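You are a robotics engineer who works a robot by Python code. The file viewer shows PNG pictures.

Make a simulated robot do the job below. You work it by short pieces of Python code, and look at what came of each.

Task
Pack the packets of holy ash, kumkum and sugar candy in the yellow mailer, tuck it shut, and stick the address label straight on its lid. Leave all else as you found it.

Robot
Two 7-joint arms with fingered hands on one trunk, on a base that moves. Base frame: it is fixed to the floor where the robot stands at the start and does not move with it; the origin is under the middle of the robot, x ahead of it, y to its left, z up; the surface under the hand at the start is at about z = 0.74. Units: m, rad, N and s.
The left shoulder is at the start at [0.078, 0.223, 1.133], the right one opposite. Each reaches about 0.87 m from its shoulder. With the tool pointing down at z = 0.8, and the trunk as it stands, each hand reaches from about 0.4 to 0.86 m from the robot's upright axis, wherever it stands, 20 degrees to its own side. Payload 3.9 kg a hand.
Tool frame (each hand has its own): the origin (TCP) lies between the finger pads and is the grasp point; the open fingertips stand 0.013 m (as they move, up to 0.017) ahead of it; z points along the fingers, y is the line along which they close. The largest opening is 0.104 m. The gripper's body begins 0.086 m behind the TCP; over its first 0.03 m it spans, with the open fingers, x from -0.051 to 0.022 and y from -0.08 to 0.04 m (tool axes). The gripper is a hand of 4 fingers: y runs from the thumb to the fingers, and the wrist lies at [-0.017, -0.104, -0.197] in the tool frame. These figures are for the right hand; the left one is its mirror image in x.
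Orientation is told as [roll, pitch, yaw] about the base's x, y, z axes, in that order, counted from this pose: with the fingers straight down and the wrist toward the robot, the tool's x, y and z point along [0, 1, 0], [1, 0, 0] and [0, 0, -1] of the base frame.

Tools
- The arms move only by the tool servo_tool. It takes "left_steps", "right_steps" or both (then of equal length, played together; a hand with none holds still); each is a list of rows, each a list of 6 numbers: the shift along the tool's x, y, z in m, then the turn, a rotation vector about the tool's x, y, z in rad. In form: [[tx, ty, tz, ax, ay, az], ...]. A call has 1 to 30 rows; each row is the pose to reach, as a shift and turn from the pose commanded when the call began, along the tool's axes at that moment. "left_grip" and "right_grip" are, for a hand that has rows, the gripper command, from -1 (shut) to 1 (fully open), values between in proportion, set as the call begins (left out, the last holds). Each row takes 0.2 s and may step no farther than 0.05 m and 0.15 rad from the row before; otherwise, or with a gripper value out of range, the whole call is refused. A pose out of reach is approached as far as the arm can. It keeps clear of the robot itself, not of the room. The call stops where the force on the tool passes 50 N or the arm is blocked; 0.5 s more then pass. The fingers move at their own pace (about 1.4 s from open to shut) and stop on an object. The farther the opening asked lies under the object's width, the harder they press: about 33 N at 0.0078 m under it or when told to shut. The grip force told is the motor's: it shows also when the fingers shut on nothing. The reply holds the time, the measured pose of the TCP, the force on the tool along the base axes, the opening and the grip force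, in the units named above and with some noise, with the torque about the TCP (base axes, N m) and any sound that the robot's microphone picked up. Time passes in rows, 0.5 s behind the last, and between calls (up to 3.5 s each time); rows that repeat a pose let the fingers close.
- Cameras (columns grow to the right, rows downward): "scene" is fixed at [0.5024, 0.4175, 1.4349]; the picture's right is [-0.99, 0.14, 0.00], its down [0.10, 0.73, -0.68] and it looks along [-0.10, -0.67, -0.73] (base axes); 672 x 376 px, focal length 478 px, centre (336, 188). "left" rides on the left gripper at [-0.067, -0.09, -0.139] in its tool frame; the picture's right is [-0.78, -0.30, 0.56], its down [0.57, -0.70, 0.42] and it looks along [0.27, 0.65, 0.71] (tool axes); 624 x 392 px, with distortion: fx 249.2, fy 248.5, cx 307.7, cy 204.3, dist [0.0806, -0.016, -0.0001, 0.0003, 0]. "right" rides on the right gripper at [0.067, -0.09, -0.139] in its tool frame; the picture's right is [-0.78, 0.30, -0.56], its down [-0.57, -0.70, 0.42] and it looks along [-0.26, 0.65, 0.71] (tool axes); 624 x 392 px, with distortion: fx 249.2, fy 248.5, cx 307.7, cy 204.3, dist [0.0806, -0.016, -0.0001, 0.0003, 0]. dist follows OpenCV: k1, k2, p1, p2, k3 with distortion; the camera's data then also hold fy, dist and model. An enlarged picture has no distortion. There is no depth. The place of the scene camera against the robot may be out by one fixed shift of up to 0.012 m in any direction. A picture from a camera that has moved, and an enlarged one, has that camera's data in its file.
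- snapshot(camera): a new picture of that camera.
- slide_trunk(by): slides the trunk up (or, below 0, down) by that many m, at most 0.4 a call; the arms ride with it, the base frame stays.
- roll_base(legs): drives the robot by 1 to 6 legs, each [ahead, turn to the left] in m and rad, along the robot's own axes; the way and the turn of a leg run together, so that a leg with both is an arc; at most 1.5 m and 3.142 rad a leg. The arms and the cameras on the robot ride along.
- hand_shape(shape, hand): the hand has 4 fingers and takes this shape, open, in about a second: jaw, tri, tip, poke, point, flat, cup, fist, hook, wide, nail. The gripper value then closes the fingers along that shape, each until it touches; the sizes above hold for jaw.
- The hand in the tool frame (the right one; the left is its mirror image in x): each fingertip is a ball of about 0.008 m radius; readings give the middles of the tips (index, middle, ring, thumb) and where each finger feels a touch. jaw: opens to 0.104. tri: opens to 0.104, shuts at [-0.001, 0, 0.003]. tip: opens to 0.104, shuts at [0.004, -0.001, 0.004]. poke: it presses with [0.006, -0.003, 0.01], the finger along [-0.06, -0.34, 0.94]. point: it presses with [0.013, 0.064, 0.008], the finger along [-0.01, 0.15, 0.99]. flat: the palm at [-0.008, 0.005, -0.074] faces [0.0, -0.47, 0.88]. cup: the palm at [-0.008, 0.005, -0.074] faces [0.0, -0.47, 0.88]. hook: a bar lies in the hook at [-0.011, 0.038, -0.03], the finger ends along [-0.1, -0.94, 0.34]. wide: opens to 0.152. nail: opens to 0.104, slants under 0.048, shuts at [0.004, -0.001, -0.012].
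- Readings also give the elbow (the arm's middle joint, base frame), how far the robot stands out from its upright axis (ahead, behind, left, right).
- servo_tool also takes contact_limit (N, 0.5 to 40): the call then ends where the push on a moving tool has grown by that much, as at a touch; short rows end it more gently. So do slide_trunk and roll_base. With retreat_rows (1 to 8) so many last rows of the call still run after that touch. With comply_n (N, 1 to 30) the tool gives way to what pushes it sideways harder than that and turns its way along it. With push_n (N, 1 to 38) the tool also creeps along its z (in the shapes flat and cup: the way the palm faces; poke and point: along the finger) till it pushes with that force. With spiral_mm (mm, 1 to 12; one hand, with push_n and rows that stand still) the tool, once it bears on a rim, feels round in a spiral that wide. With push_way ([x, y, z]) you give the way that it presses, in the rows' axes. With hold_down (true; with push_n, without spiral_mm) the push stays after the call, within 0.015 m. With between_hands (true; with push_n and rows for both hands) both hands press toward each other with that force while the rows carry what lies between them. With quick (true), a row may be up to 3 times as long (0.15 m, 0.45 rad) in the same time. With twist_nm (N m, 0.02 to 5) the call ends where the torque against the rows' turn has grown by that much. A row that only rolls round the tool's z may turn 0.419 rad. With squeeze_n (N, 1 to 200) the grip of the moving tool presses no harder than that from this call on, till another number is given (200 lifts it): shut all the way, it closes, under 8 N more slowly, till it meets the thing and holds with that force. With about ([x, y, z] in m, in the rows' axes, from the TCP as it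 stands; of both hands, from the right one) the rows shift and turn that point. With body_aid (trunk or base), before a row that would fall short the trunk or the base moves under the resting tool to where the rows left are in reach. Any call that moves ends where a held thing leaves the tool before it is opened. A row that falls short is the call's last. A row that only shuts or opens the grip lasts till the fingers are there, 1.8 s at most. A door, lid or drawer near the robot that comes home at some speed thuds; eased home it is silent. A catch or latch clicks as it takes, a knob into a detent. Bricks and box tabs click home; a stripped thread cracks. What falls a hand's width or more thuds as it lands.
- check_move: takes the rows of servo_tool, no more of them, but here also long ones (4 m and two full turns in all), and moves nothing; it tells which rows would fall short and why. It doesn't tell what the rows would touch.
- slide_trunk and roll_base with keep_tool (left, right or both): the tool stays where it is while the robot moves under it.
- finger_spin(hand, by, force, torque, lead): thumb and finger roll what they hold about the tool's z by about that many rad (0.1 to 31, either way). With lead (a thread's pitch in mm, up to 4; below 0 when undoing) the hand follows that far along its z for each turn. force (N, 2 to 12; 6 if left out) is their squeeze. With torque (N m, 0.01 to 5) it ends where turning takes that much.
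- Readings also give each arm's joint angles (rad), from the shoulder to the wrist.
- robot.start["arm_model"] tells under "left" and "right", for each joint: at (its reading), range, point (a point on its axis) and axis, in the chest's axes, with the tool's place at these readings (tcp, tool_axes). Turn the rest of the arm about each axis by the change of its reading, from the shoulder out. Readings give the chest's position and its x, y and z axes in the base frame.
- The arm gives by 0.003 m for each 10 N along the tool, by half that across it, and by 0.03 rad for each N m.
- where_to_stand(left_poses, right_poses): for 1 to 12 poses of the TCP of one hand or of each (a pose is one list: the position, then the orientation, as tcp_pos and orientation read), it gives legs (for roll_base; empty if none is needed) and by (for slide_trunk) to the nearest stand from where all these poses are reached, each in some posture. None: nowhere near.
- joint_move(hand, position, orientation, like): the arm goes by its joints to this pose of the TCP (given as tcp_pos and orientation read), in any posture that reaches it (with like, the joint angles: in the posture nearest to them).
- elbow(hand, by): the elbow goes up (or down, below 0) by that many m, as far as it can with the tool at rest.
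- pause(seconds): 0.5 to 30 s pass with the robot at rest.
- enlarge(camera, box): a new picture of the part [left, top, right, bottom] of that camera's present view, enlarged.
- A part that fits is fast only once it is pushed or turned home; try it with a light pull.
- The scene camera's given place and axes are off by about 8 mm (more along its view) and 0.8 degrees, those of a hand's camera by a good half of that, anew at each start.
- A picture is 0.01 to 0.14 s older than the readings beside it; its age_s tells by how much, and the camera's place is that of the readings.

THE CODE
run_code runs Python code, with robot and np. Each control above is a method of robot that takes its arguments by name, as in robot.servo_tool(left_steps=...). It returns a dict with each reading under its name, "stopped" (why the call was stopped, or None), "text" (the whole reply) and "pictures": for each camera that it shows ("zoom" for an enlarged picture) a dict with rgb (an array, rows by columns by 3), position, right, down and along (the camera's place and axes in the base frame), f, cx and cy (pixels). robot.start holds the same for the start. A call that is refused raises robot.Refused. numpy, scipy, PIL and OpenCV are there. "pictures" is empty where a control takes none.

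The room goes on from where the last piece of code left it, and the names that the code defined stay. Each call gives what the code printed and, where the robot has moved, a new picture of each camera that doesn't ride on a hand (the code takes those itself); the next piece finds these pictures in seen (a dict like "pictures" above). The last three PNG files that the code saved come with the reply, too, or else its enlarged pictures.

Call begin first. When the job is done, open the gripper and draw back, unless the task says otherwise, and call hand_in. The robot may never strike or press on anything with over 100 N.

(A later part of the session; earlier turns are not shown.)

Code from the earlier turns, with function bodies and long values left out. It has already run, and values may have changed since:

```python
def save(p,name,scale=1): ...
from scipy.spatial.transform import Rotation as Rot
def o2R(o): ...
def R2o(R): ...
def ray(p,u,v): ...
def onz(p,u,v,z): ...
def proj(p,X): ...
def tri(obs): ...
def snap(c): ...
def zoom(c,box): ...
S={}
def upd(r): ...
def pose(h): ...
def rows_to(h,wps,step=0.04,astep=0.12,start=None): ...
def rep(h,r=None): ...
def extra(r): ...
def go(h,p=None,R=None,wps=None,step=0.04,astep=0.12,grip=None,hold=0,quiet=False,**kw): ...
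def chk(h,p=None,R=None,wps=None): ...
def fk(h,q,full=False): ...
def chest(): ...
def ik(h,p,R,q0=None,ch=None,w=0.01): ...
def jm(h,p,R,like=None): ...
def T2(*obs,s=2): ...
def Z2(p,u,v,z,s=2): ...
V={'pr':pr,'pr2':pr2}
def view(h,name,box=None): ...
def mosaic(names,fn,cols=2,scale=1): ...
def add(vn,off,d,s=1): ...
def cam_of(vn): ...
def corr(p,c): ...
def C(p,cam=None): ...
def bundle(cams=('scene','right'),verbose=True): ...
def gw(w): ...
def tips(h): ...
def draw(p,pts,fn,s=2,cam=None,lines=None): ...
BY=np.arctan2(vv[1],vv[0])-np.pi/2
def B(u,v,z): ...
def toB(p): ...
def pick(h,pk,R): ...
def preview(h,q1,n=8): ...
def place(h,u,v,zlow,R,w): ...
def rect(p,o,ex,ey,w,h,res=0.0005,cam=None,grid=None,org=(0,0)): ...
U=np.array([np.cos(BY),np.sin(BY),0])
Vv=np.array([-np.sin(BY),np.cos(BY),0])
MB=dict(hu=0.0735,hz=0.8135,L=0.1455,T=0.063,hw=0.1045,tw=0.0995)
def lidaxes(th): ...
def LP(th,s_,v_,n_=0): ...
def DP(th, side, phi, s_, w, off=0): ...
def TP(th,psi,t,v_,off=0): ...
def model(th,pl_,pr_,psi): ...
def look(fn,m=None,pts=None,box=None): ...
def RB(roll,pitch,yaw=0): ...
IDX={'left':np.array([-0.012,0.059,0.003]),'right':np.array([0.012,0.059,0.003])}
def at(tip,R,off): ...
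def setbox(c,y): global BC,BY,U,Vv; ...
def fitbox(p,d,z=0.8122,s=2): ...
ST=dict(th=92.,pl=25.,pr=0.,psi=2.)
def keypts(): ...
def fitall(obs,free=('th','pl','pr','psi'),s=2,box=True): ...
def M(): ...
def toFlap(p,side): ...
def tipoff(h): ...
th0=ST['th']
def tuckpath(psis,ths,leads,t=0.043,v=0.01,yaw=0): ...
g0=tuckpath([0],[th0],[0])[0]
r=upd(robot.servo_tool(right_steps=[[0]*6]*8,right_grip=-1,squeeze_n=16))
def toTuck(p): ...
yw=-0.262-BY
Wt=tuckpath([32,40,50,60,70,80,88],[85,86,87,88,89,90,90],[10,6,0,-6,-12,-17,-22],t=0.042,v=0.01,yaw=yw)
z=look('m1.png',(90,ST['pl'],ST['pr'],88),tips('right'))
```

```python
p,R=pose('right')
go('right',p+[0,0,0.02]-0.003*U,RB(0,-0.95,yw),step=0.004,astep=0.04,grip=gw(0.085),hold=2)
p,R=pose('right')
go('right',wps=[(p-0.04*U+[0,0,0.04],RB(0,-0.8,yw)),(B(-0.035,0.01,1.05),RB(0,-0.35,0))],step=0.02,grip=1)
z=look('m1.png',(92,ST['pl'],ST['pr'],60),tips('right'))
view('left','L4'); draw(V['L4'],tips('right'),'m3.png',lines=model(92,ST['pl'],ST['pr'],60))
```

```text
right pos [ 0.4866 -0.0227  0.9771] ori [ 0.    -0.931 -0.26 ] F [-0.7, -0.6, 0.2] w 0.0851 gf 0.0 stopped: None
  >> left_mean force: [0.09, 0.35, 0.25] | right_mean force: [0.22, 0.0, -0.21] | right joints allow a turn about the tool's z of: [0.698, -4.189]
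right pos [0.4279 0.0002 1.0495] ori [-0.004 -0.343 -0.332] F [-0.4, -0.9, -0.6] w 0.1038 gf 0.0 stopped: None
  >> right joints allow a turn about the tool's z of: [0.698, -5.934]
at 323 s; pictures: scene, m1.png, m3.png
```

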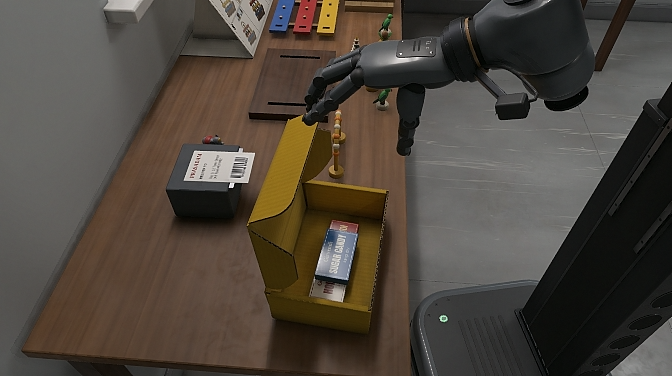

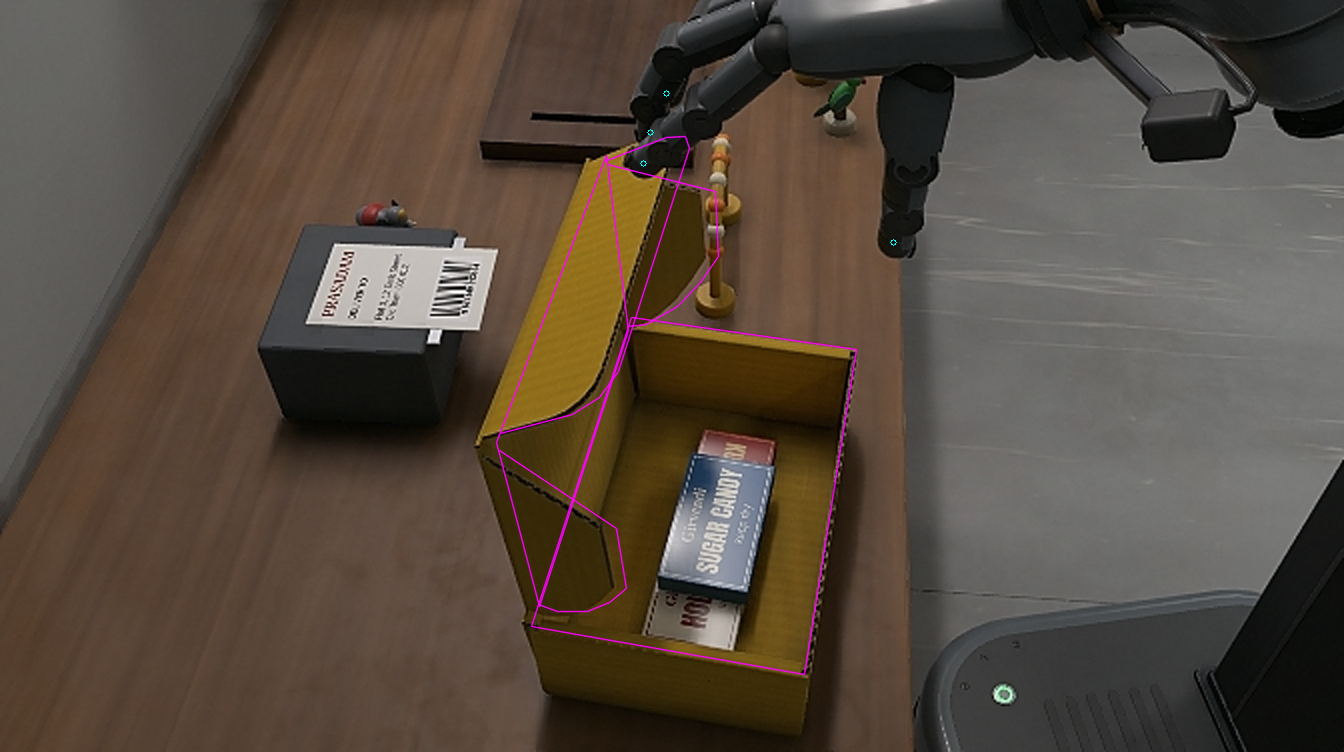

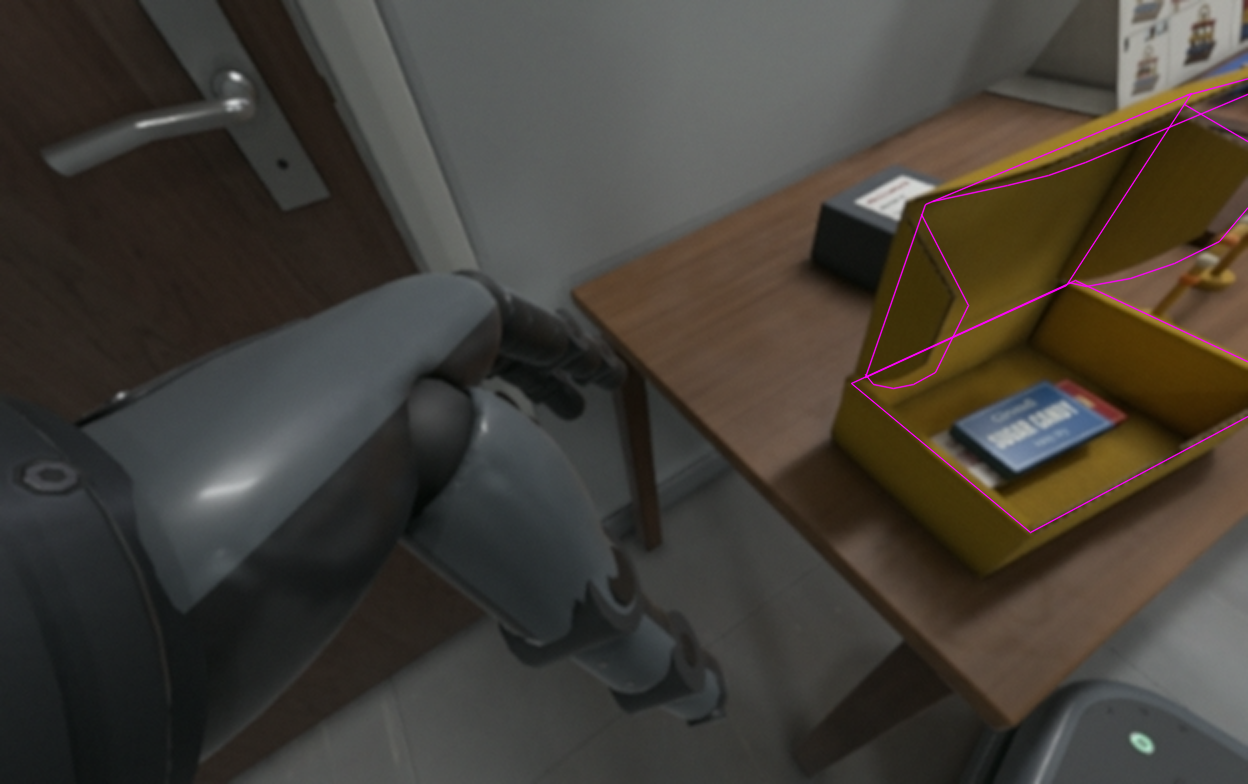

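```python
ST.update(th=95,psi=66)
fitall([(z,dict(FR=(857,350),TL=(477,444),TR=(587,160),L1=(603,524),L2=(615,587),BL=(523,624),FL=(806,674),KL=(598,385),R1=(699,190),R2=(704,254))),(V['L4'],dict(BL=(846,382),L1=(954,294),FL=(1030,531),TL=(906,203)))],free=('th','psi','pl','pr'))
RL=RB(-0.7,0,0); RR=RB(0.7,0,0)
th=ST['th']; SS=0.092
go('right',wps=[(B(-0.05,-0.15,1.05),RB(0.3,-0.1,0)),at(DP(th,-1,ST['pr'],SS+0.04,0.036,0.07),RR,IDX['right'])],step=0.03)
go('left',wps=[at(DP(th,1,ST['pl'],SS+0.02,0.036,0.07),RL,IDX['left'])],step=0.03,grip=1)
def go2(wl,wr,step=0.03,astep=0.1,hold=0,gl=None,gr=None,**kw):
    rl=rows_to('left',wl,step,astep); rr=rows_to('right',wr,step,astep)
    if len(rl)!=len(rr):
        # resample waypoint by waypoint to equal length
        rl=[];rr=[]
        cl,cr=pose('left'),pose('right'); sl,sr=cl,cr
        for a,b in zip(wl,wr):
            n=max(len(rows_to('left',[a],step,astep,start=cl)),len(rows_to('right',[b],step,astep,start=cr)))
            for (c,w,s0,out) in((cl,a,sl,rl),(cr,b,sr,rr)):
                rv=Rot.from_matrix(c[1].T@w[1]).as_rotvec()
                for i in range(1,n+1):
                    pi=c[0]+(np.array(w[0])-c[0])*i/n;Ri=c[1]@Rot.from_rotvec(rv*i/n).as_matrix()
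                    out.append(list(map(float,np.r_[s0[1].T@(pi-s0[0]),Rot.from_matrix(s0[1].T@Ri).as_rotvec()])))
            cl,cr=(np.array(a[0]),a[1]),(np.array(b[0]),b[1])
    rl+=[rl[-1]]*hold; rr+=[rr[-1]]*hold
    a=dict(left_steps=rl,right_steps=rr)
    if gl is not None: a['left_grip']=gl
    if gr is not None: a['right_grip']=gr
    r=upd(robot.servo_tool(**a,**kw)); rep('left');rep('right');extra(r); return r
go2([at(DP(th,1,ST['pl'],SS,0.036,0.018),RL,IDX['left'])],[at(DP(th,-1,ST['pr'],SS,0.036,0.018),RR,IDX['right'])],step=0.012,contact_limit=3)
view('left','L4'); draw(V['L4'],tips('left'),'m3.png',lines=model(*M()))
view('right','R4'); draw(V['R4'],tips('right'),'m2.png',lines=model(*M()))
```

```text
box [ 0.4578 -0.0192] -0.3242 moved [-0.0084  0.007 ] -5.7 {'th': 95.4, 'pl': 73.7, 'pr': 78.7, 'psi': 69.4} res mm [-4.2  0.1 -1.   0.  -0.8 -2.  -2.1  0.4  0.2 -0.1  2.9  3.4 -2.   0.7
  2.3 -1.2 -0.8 -0.7  1.5  0.6  1.6  1.3  0.7  0.3 -2.3  1.   1.4 -2.2]
right pos [ 0.4024 -0.2037  0.9396] ori [ 0.706  0.001 -0.325] F [-0.1, -0.4, -0.2] w 0.1038 gf 0.0 stopped: None
  >> right joints allow a turn about the tool's z of: [2.618, -5.585]
left pos [0.5279 0.1613 0.9226] ori [-0.698 -0.002 -0.32 ] F [1.0, -0.3, 0.3] w 0.0929 gf 0.0 stopped: None
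  >> left joints allow a turn about the tool's z of: [0.698, -2.443]
left pos [0.4989 0.1167 0.9021] ori [-0.698 -0.004 -0.32 ] F [0.8, -0.2, -0.2] w 0.0929 gf 0.1 stopped: None
right pos [ 0.4032 -0.1493  0.9014] ori [ 0.697 -0.001 -0.325] F [-0.3, 0.6, -0.7] w 0.1038 gf 0.1 stopped: None
  >> left joints allow a turn about the tool's z of: [0.698, 0.0] | right joints allow a turn about the tool's z of: [2.967, -5.411]
at 335 s; pictures: scene, m3.png, m2.png
```

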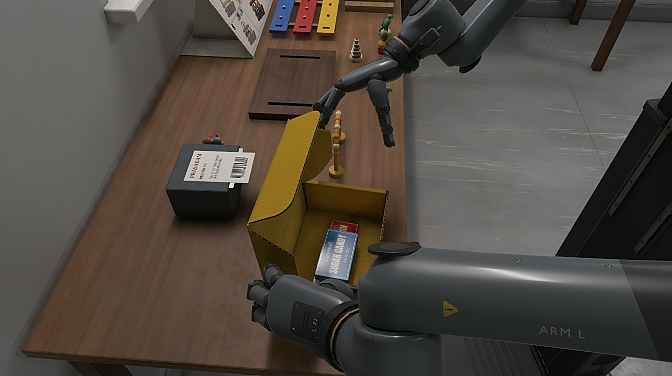

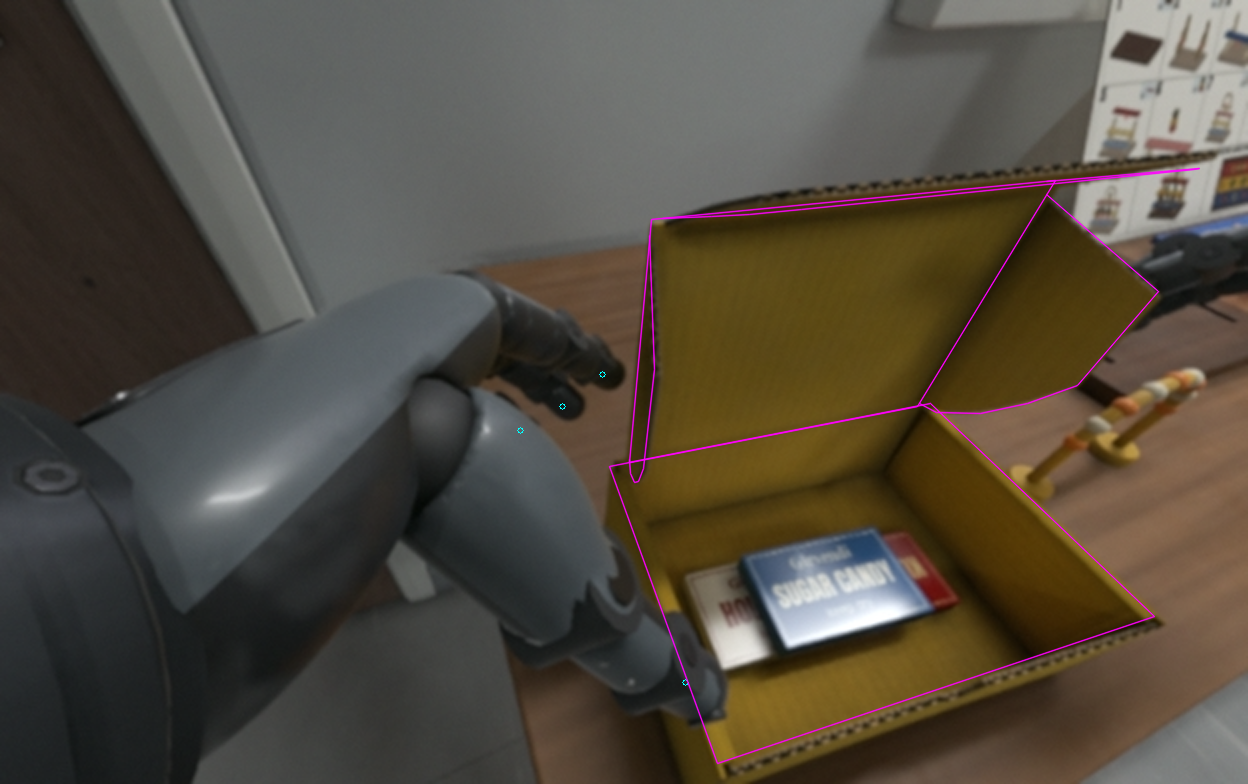

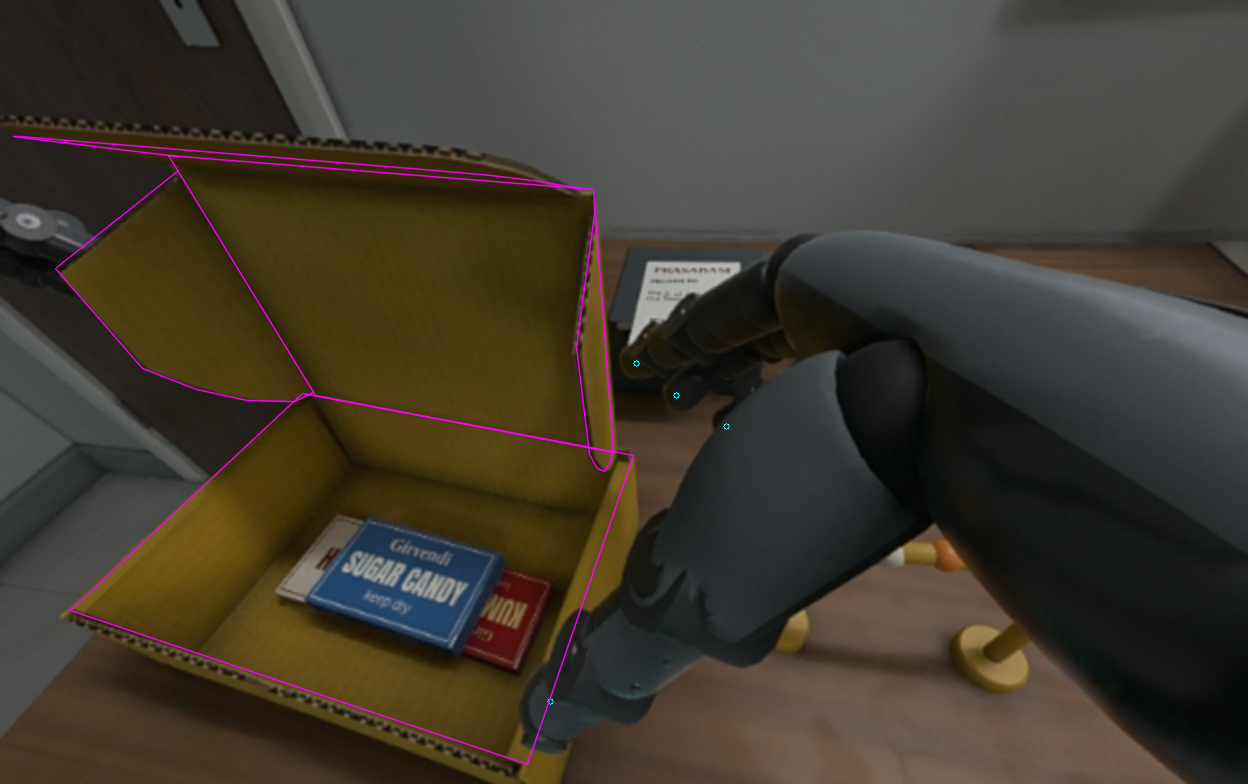

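```python
fr=np.linspace(0,1,9)
wl=[at(DP(th,1,ST['pl']+(122-ST['pl'])*f,SS,0.036,0.011-0.004*min(1,3*f)),RL,IDX['left']) for f in fr]
wr=[at(DP(th,-1,ST['pr']+(122-ST['pr'])*f,SS,0.036,0.011-0.004*min(1,3*f)),RR,IDX['right']) for f in fr]
go2(wl,wr,step=0.005,hold=3,contact_limit=8)
view('left','L4'); draw(V['L4'],tips('left'),'m3.png',lines=model(th,122,122,ST['psi']))
view('right','R4'); draw(V['R4'],tips('right'),'m2.png',lines=model(th,122,122,ST['psi']))
```

```text
left pos [0.4801 0.0819 0.9023] ori [-0.705  0.006 -0.329] F [-0.8, 1.5, -0.5] w 0.093 gf 0.2 stopped: None
right pos [ 0.4164 -0.1124  0.9045] ori [ 0.706  0.001 -0.323] F [-0.8, 0.2, 0.6] w 0.1003 gf 0.1 stopped: None
  >> left_mean force: [0.17, 1.5, 0.21] | left_touch: [[-0.0152, 0.0559, 0.0113], -, -, -] | right_mean force: [-0.59, -1.5, 0.26] | right_touch: [[0.0163, 0.056, 0.0108], -, -, -] | left joints allow a turn about the tool's z of: [0.873, 0.0] | right joints allow a turn about the tool's z of: [2.793, -5.411]
at 343 s; pictures: scene, m3.png, m2.png
```

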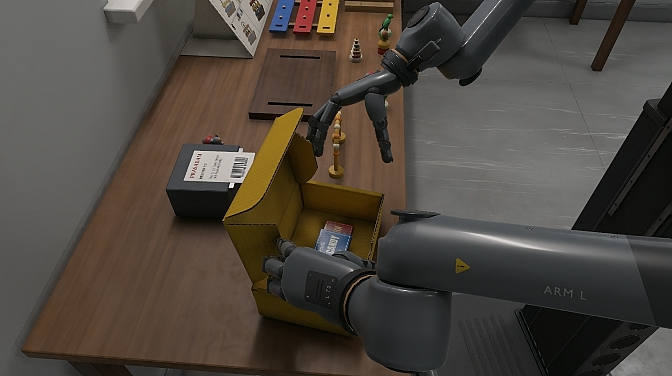

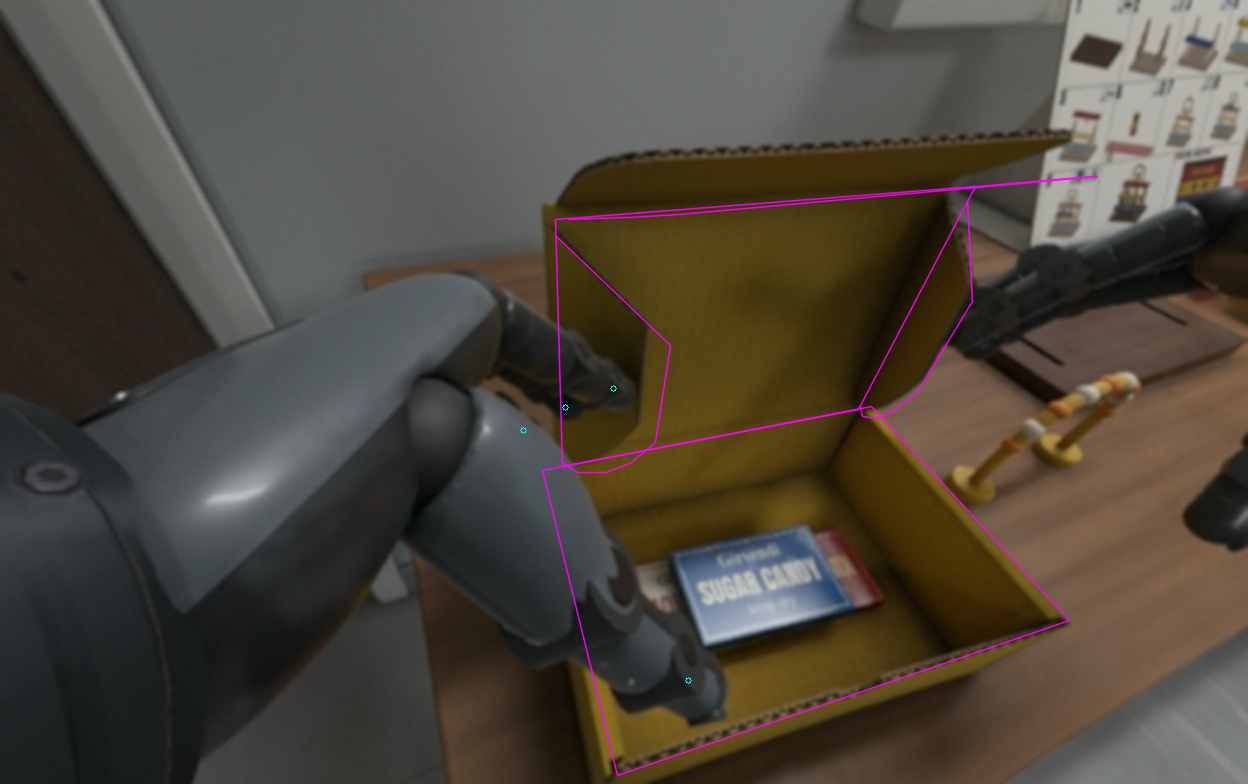

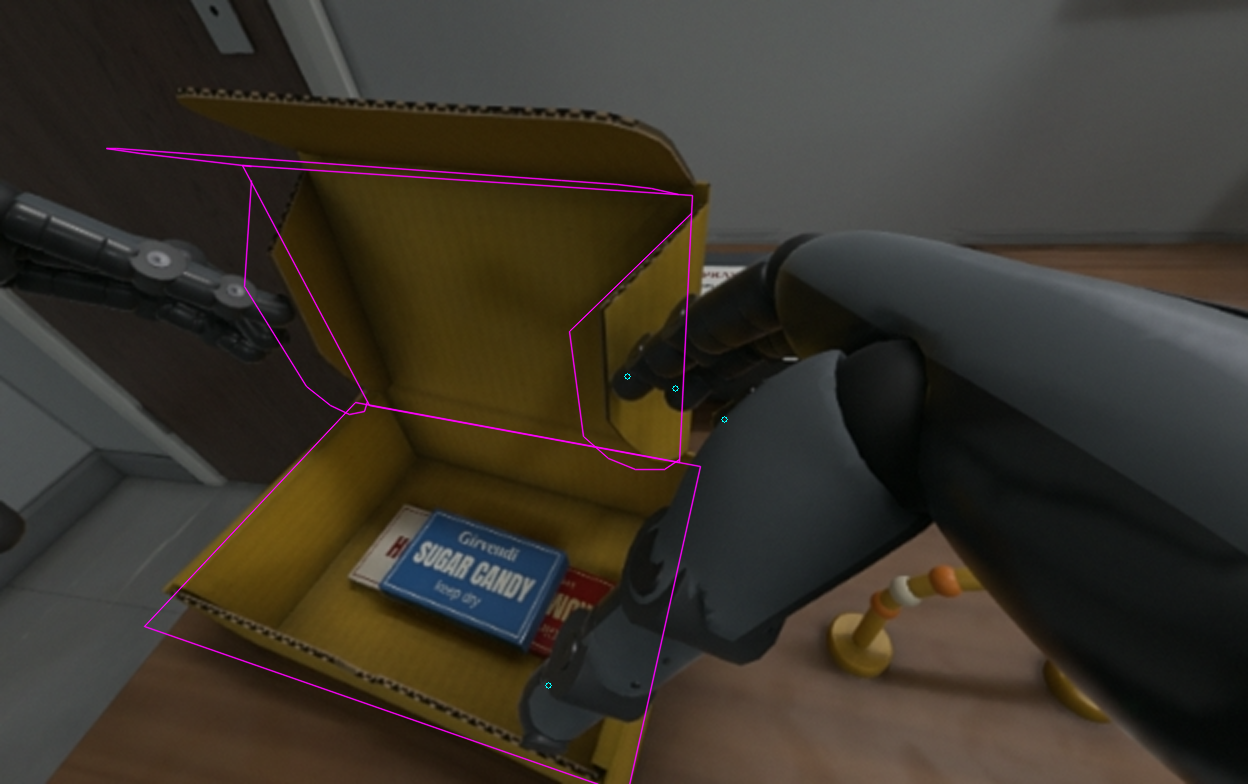

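```python
ST.update(th=103,pl=110,pr=110)
fitall([(V['L4'],dict(TL=(546,205),L1=(648,325),L2=(640,425),FR=(1066,622),FL=(604,775),BR=(866,405),R1=(972,280))),(V['R4'],dict(TR=(707,185),R1=(606,308),R2=(609,424),TL=(298,153),L1=(272,252),FL=(167,587)))],free=('th','pl','pr'))
print([toFlap(t,1) for t in tips('left')][0],[toFlap(t,-1) for t in tips('right')][0],S['left_fingertips'][0],S['right_fingertips'][0])
draw(V['L4'],tips('left'),'m3.png',lines=model(*M()));draw(V['R4'],tips('right'),'m2.png',lines=model(*M()))
```

```text
box [ 0.4631 -0.0213] -0.3703 moved [-0.003   0.0049] -8.4 {'th': 101.3, 'pl': 117.2, 'pr': 114.2, 'psi': 69.4} res mm [  3.9  -4.4   0.5  -7.    0.6  -5.   -2.6  -1.1  -0.9 -15.6   7.3   0.4
   3.   -1.5   2.2  -0.9  -1.5  -0.8  -1.4  -0.5  -2.9  -1.8  -1.8   0.9
  -3.3  10. ]
[0.0868 0.0498 0.0143] [0.0853 0.0549 0.0066] [-0.0122, 0.0615, 0.0016] [0.0109, 0.0495, 0.0051]
at 343 s; pictures: m3.png, m2.png
```

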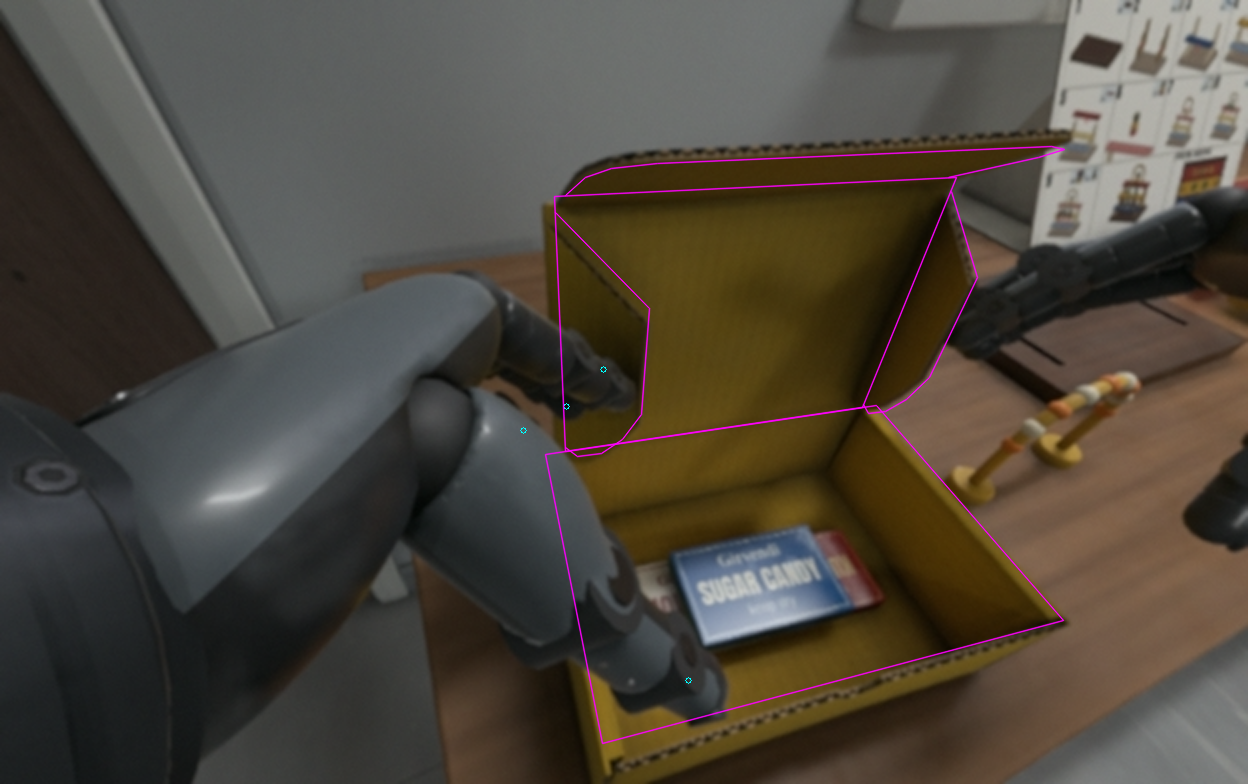

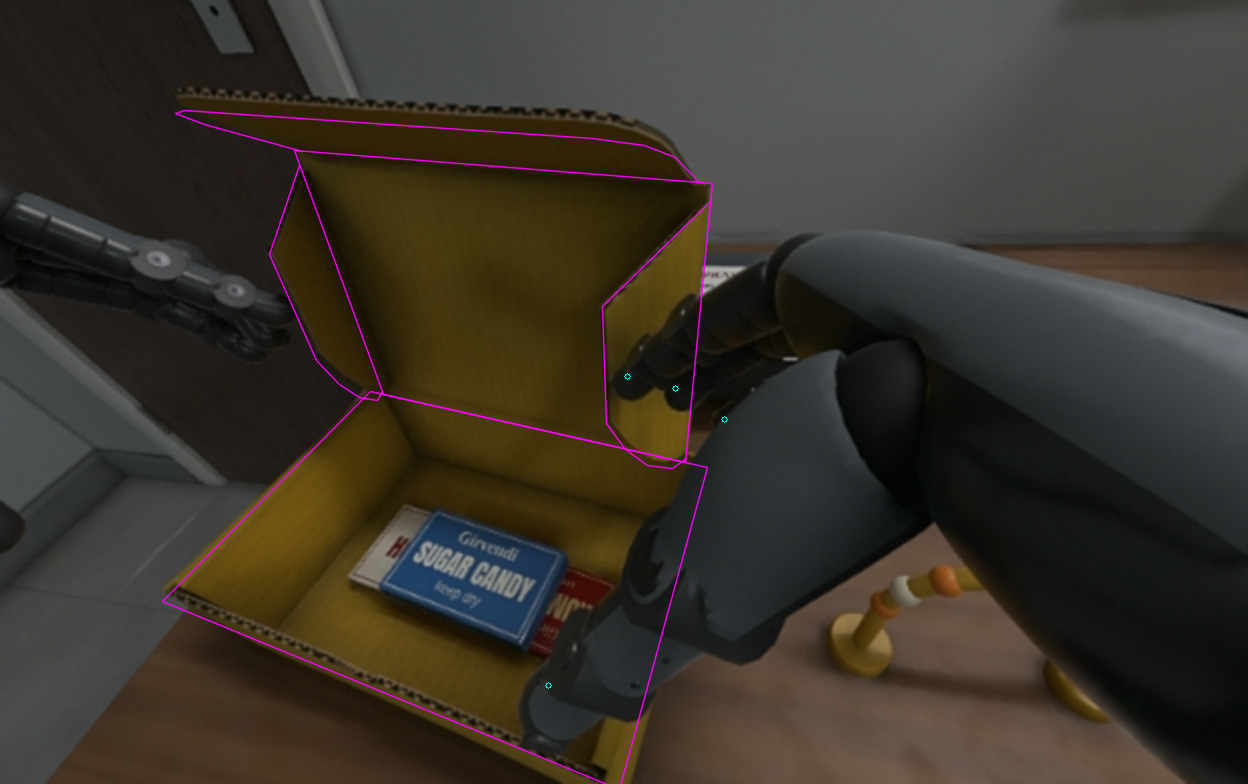

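```python
pl_,Rl_=pose('left');pr_,Rr_=pose('right')
go2([(pl_+0.02*Vv,Rl_),(pl_+0.055*Vv+0.01*U,Rl_)],[(pr_-0.02*Vv,Rr_),(pr_-0.055*Vv+0.01*U,Rr_)],step=0.006)
view('left','L4'); draw(V['L4'],tips('left'),'m3.png',lines=model(97,85,85,ST['psi']))
view('right','R4'); draw(V['R4'],tips('right'),'m2.png',lines=model(97,85,85,ST['psi']))
z=look('m1.png',(97,85,85,ST['psi']))
```

```text
left pos [0.5098 0.1283 0.9023] ori [-0.708  0.005 -0.332] F [-0.7, -0.6, -0.5] w 0.0925 gf 0.1 stopped: None
right pos [ 0.4067 -0.169   0.9039] ori [ 0.705  0.002 -0.32 ] F [1.1, -0.9, -0.8] w 0.1035 gf 0.1 stopped: None
  >> left_touch: [[-0.0085, 0.0628, 0.0032], -, -, -] | left joints allow a turn about the tool's z of: [0.698, 0.0] | right joints allow a turn about the tool's z of: [2.967, -5.411]
at 351 s; pictures: scene, m3.png, m2.png, m1.png
```

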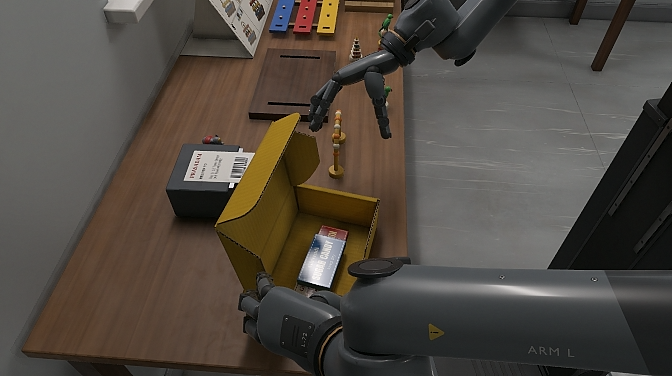

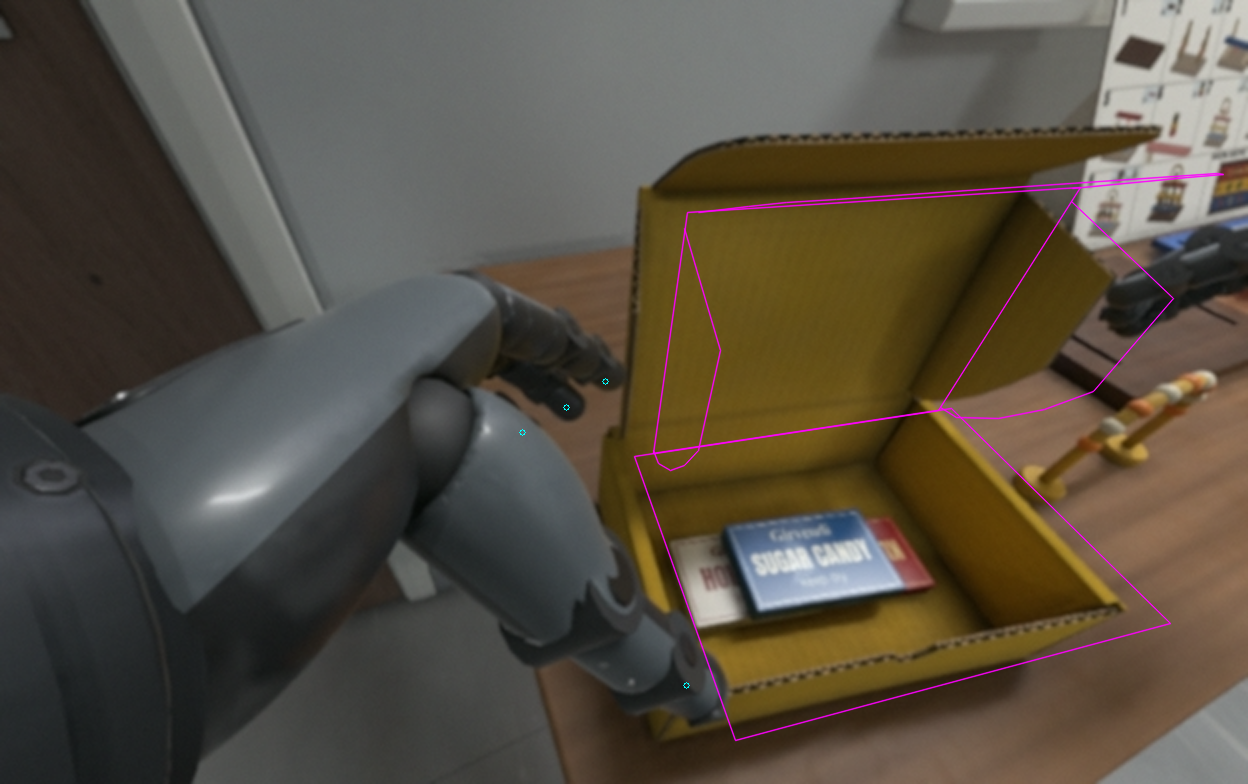

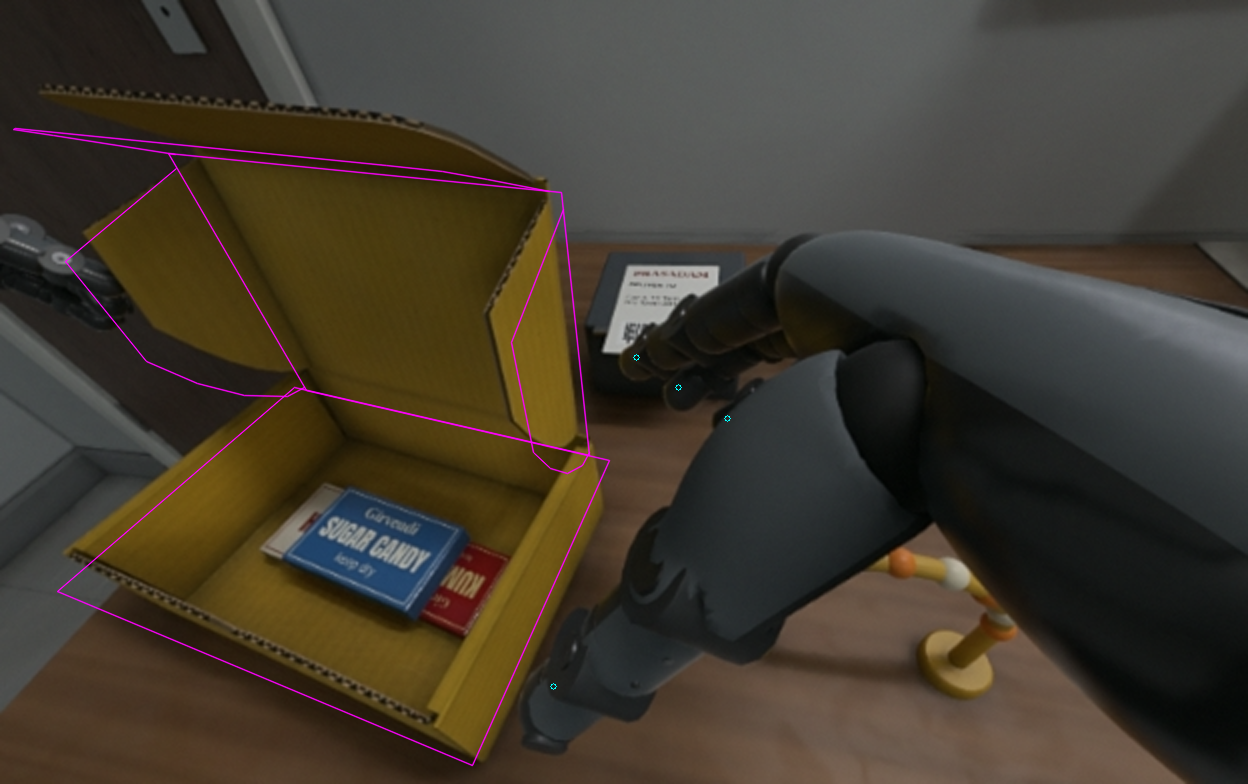

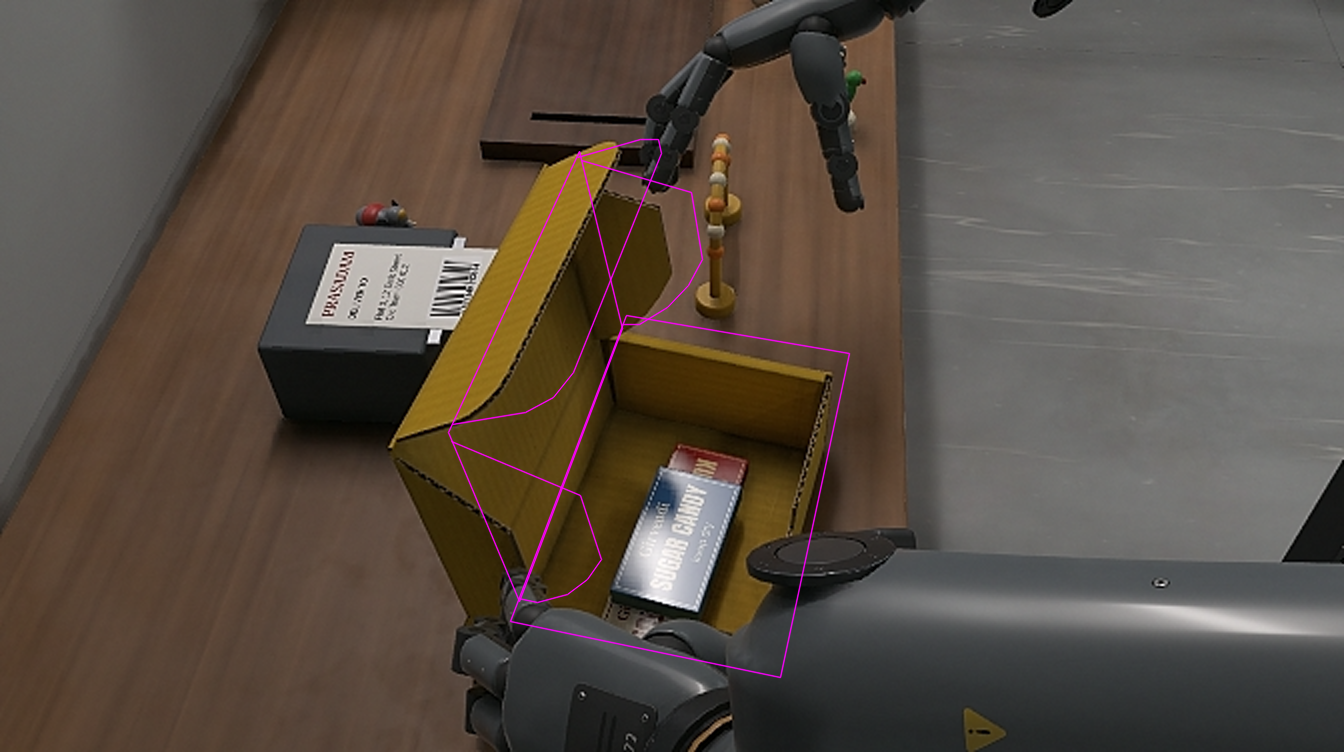

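```python
pl_,Rl_=pose('left')
go('left',wps=[(pl_+0.03*Vv-0.01*U,Rl_),(pl_+0.16*Vv+[0,0,0.05]-0.02*U,Rl_)],step=0.02)
view('left','L4'); draw(V['L4'],tips('left'),'m3.png',lines=model(97,85,85,ST['psi']))
view('right','R4'); draw(V['R4'],tips('right'),'m2.png',lines=model(97,85,85,ST['psi']))
z=look('m1.png',(97,85,85,ST['psi']))
```

```text
left pos [0.5495 0.2868 0.9539] ori [-0.707  0.005 -0.33 ] F [0.0, -0.4, -0.5] w 0.0938 gf 0.1 stopped: None
  >> left joints allow a turn about the tool's z of: [0.349, -2.443]
at 358 s; pictures: scene, m3.png, m2.png, m1.png
```

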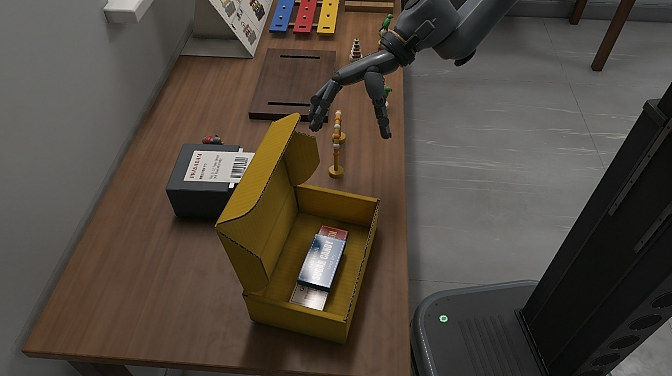

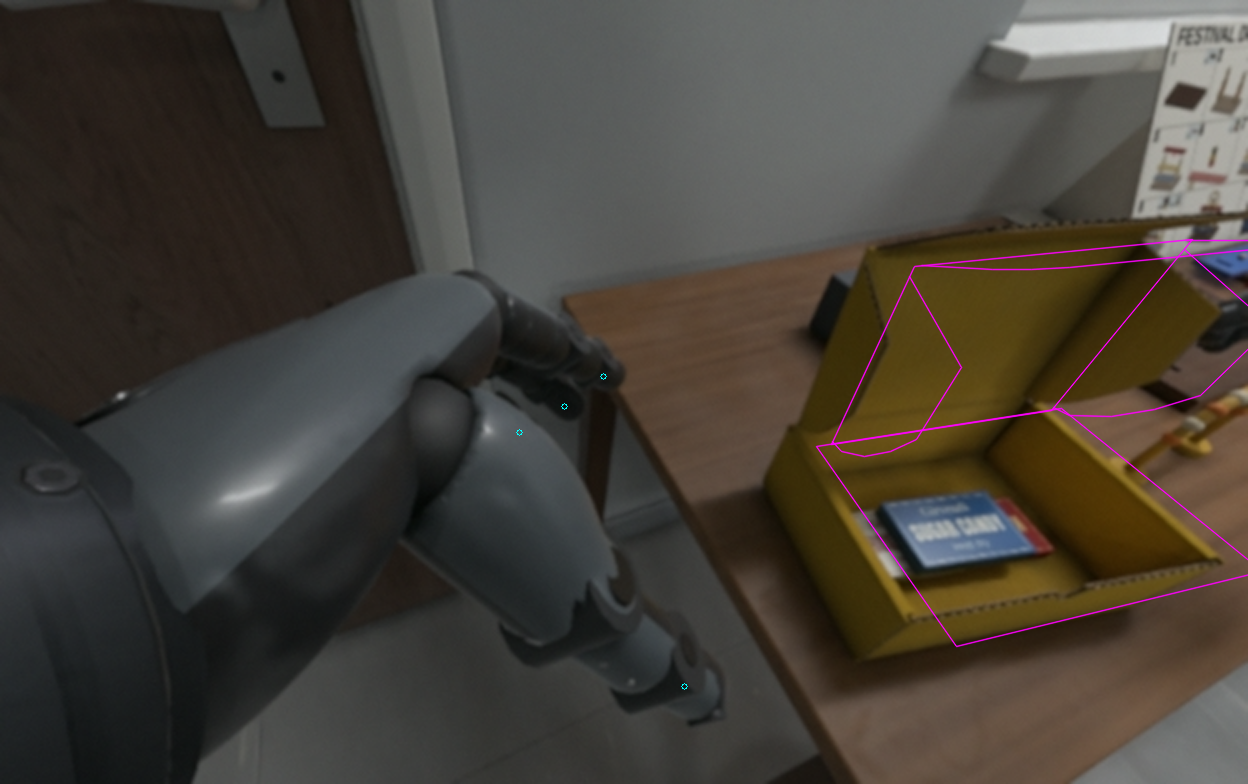

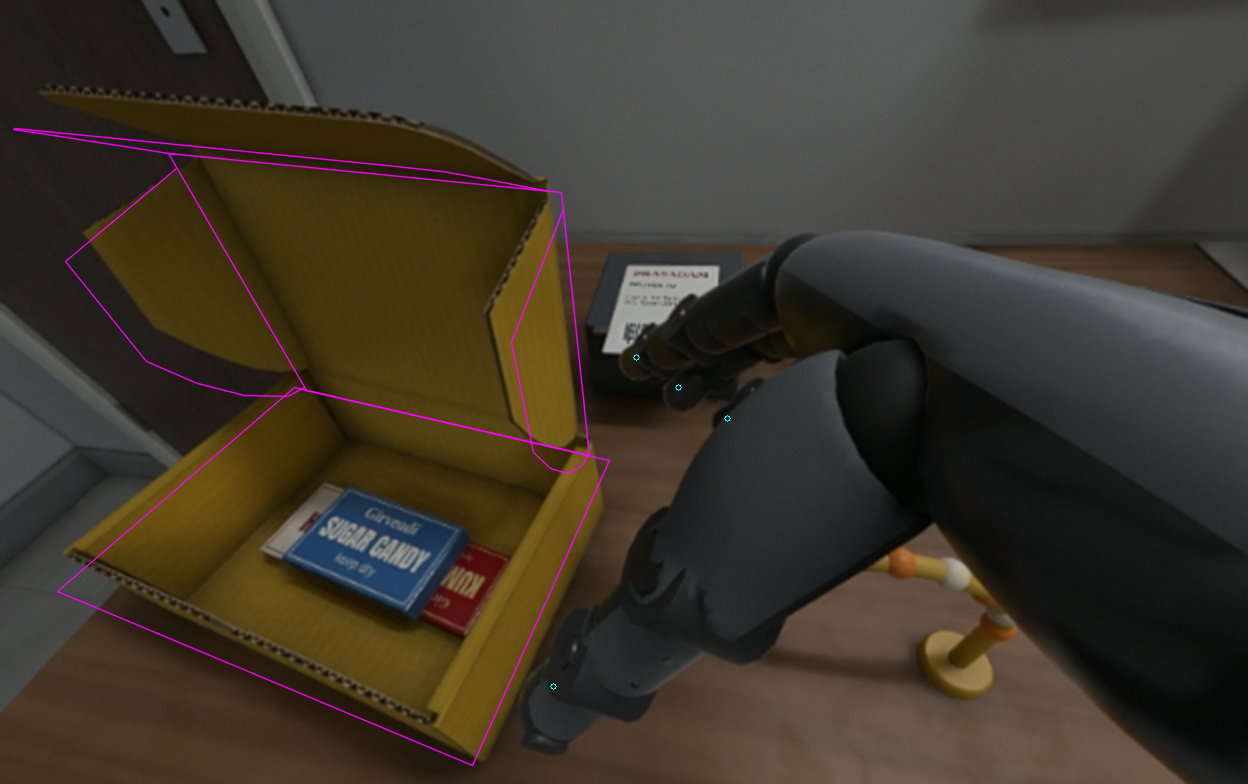

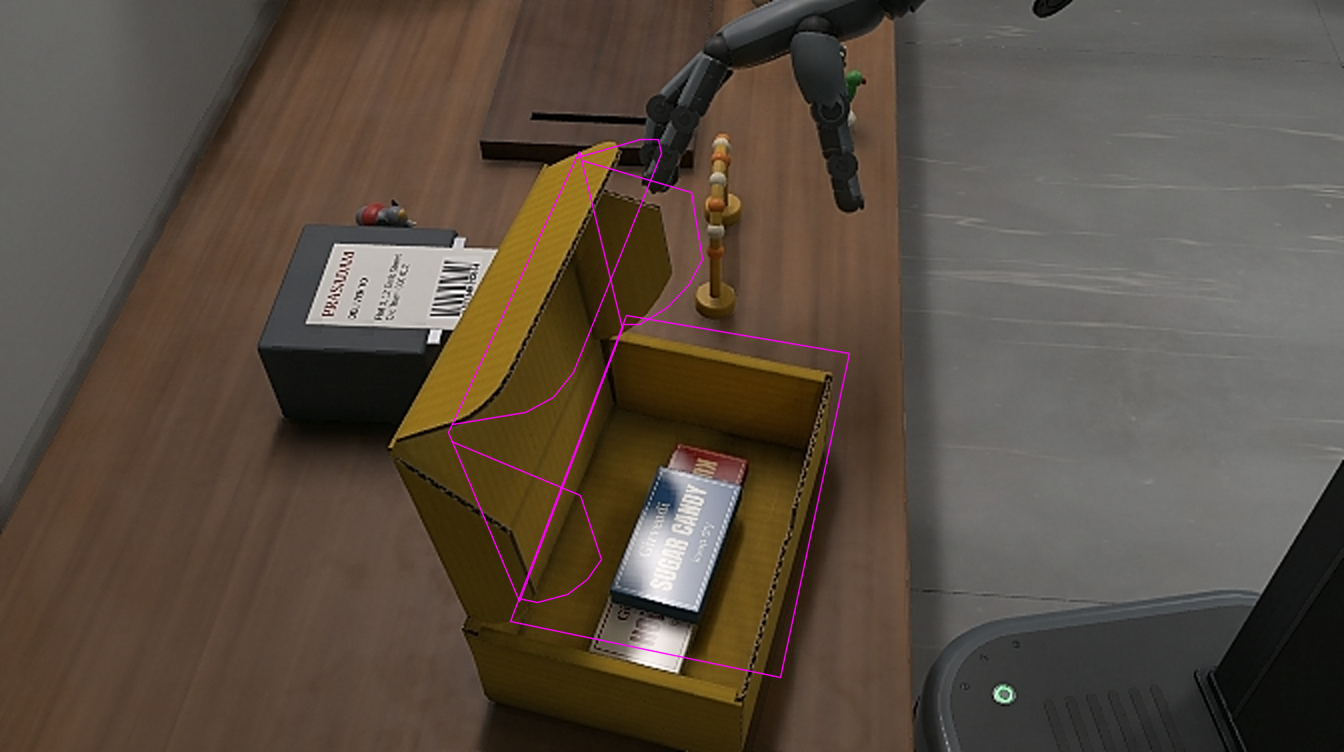

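```python
ST.update(th=100,pl=78,pr=82)
fitall([(z,dict(FR=(833,374),BR=(603,338),TL=(391,446),TR=(543,167),L1=(512,531),L2=(534,594),BL=(463,630),FL=(742,704),R1=(659,208),R2=(671,272),KL=(503,386))),
 (V['L4'],dict(TL=(868,248),L1=(884,339),L2=(858,408),FR=(1220,562),FL=(906,622),BL=(790,431),BR=(1033,403),R1=(1219,312))),
 (V['R4'],dict(TR=(547,180),R1=(487,314),R2=(511,420),TL=(196,148),L1=(85,234),L2=(153,327),FL=(66,552),KL=(50,88)))],free=('th','pl','pr','psi'))
draw(V['L4'],tips('left'),'m3.png',lines=model(*M()));draw(V['R4'],tips('right'),'m2.png',lines=model(*M()))
```

```text
box [ 0.4827 -0.0104] -0.404 moved [0.0165 0.0158] -10.3 {'th': 99.6, 'pl': 75.4, 'pr': 87.0, 'psi': 65.9} res mm [-3.1 -0.1  1.  -5.6 -1.5  0.7 -0.  -1.9 -1.1 -1.1  2.7 -0.6  3.6  4.2
 -1.8 -0.1 -1.8 -1.1  1.1  1.   0.6 -1.9  0.4  0.4  3.8  1.  -0.6  5.
  0.4  0.3 -0.7 -1.1 -1.6  0.4  3.6 -1.2  4.3 -1.6  0.2 -3.  -0.5 -4.2
 -1.4 -1.9 -3.4 -9.6 -3.8 -7.2 -3.6 -2.6  3.6 -3.1  0.1  0.2]
at 358 s; pictures: m3.png, m2.png
```

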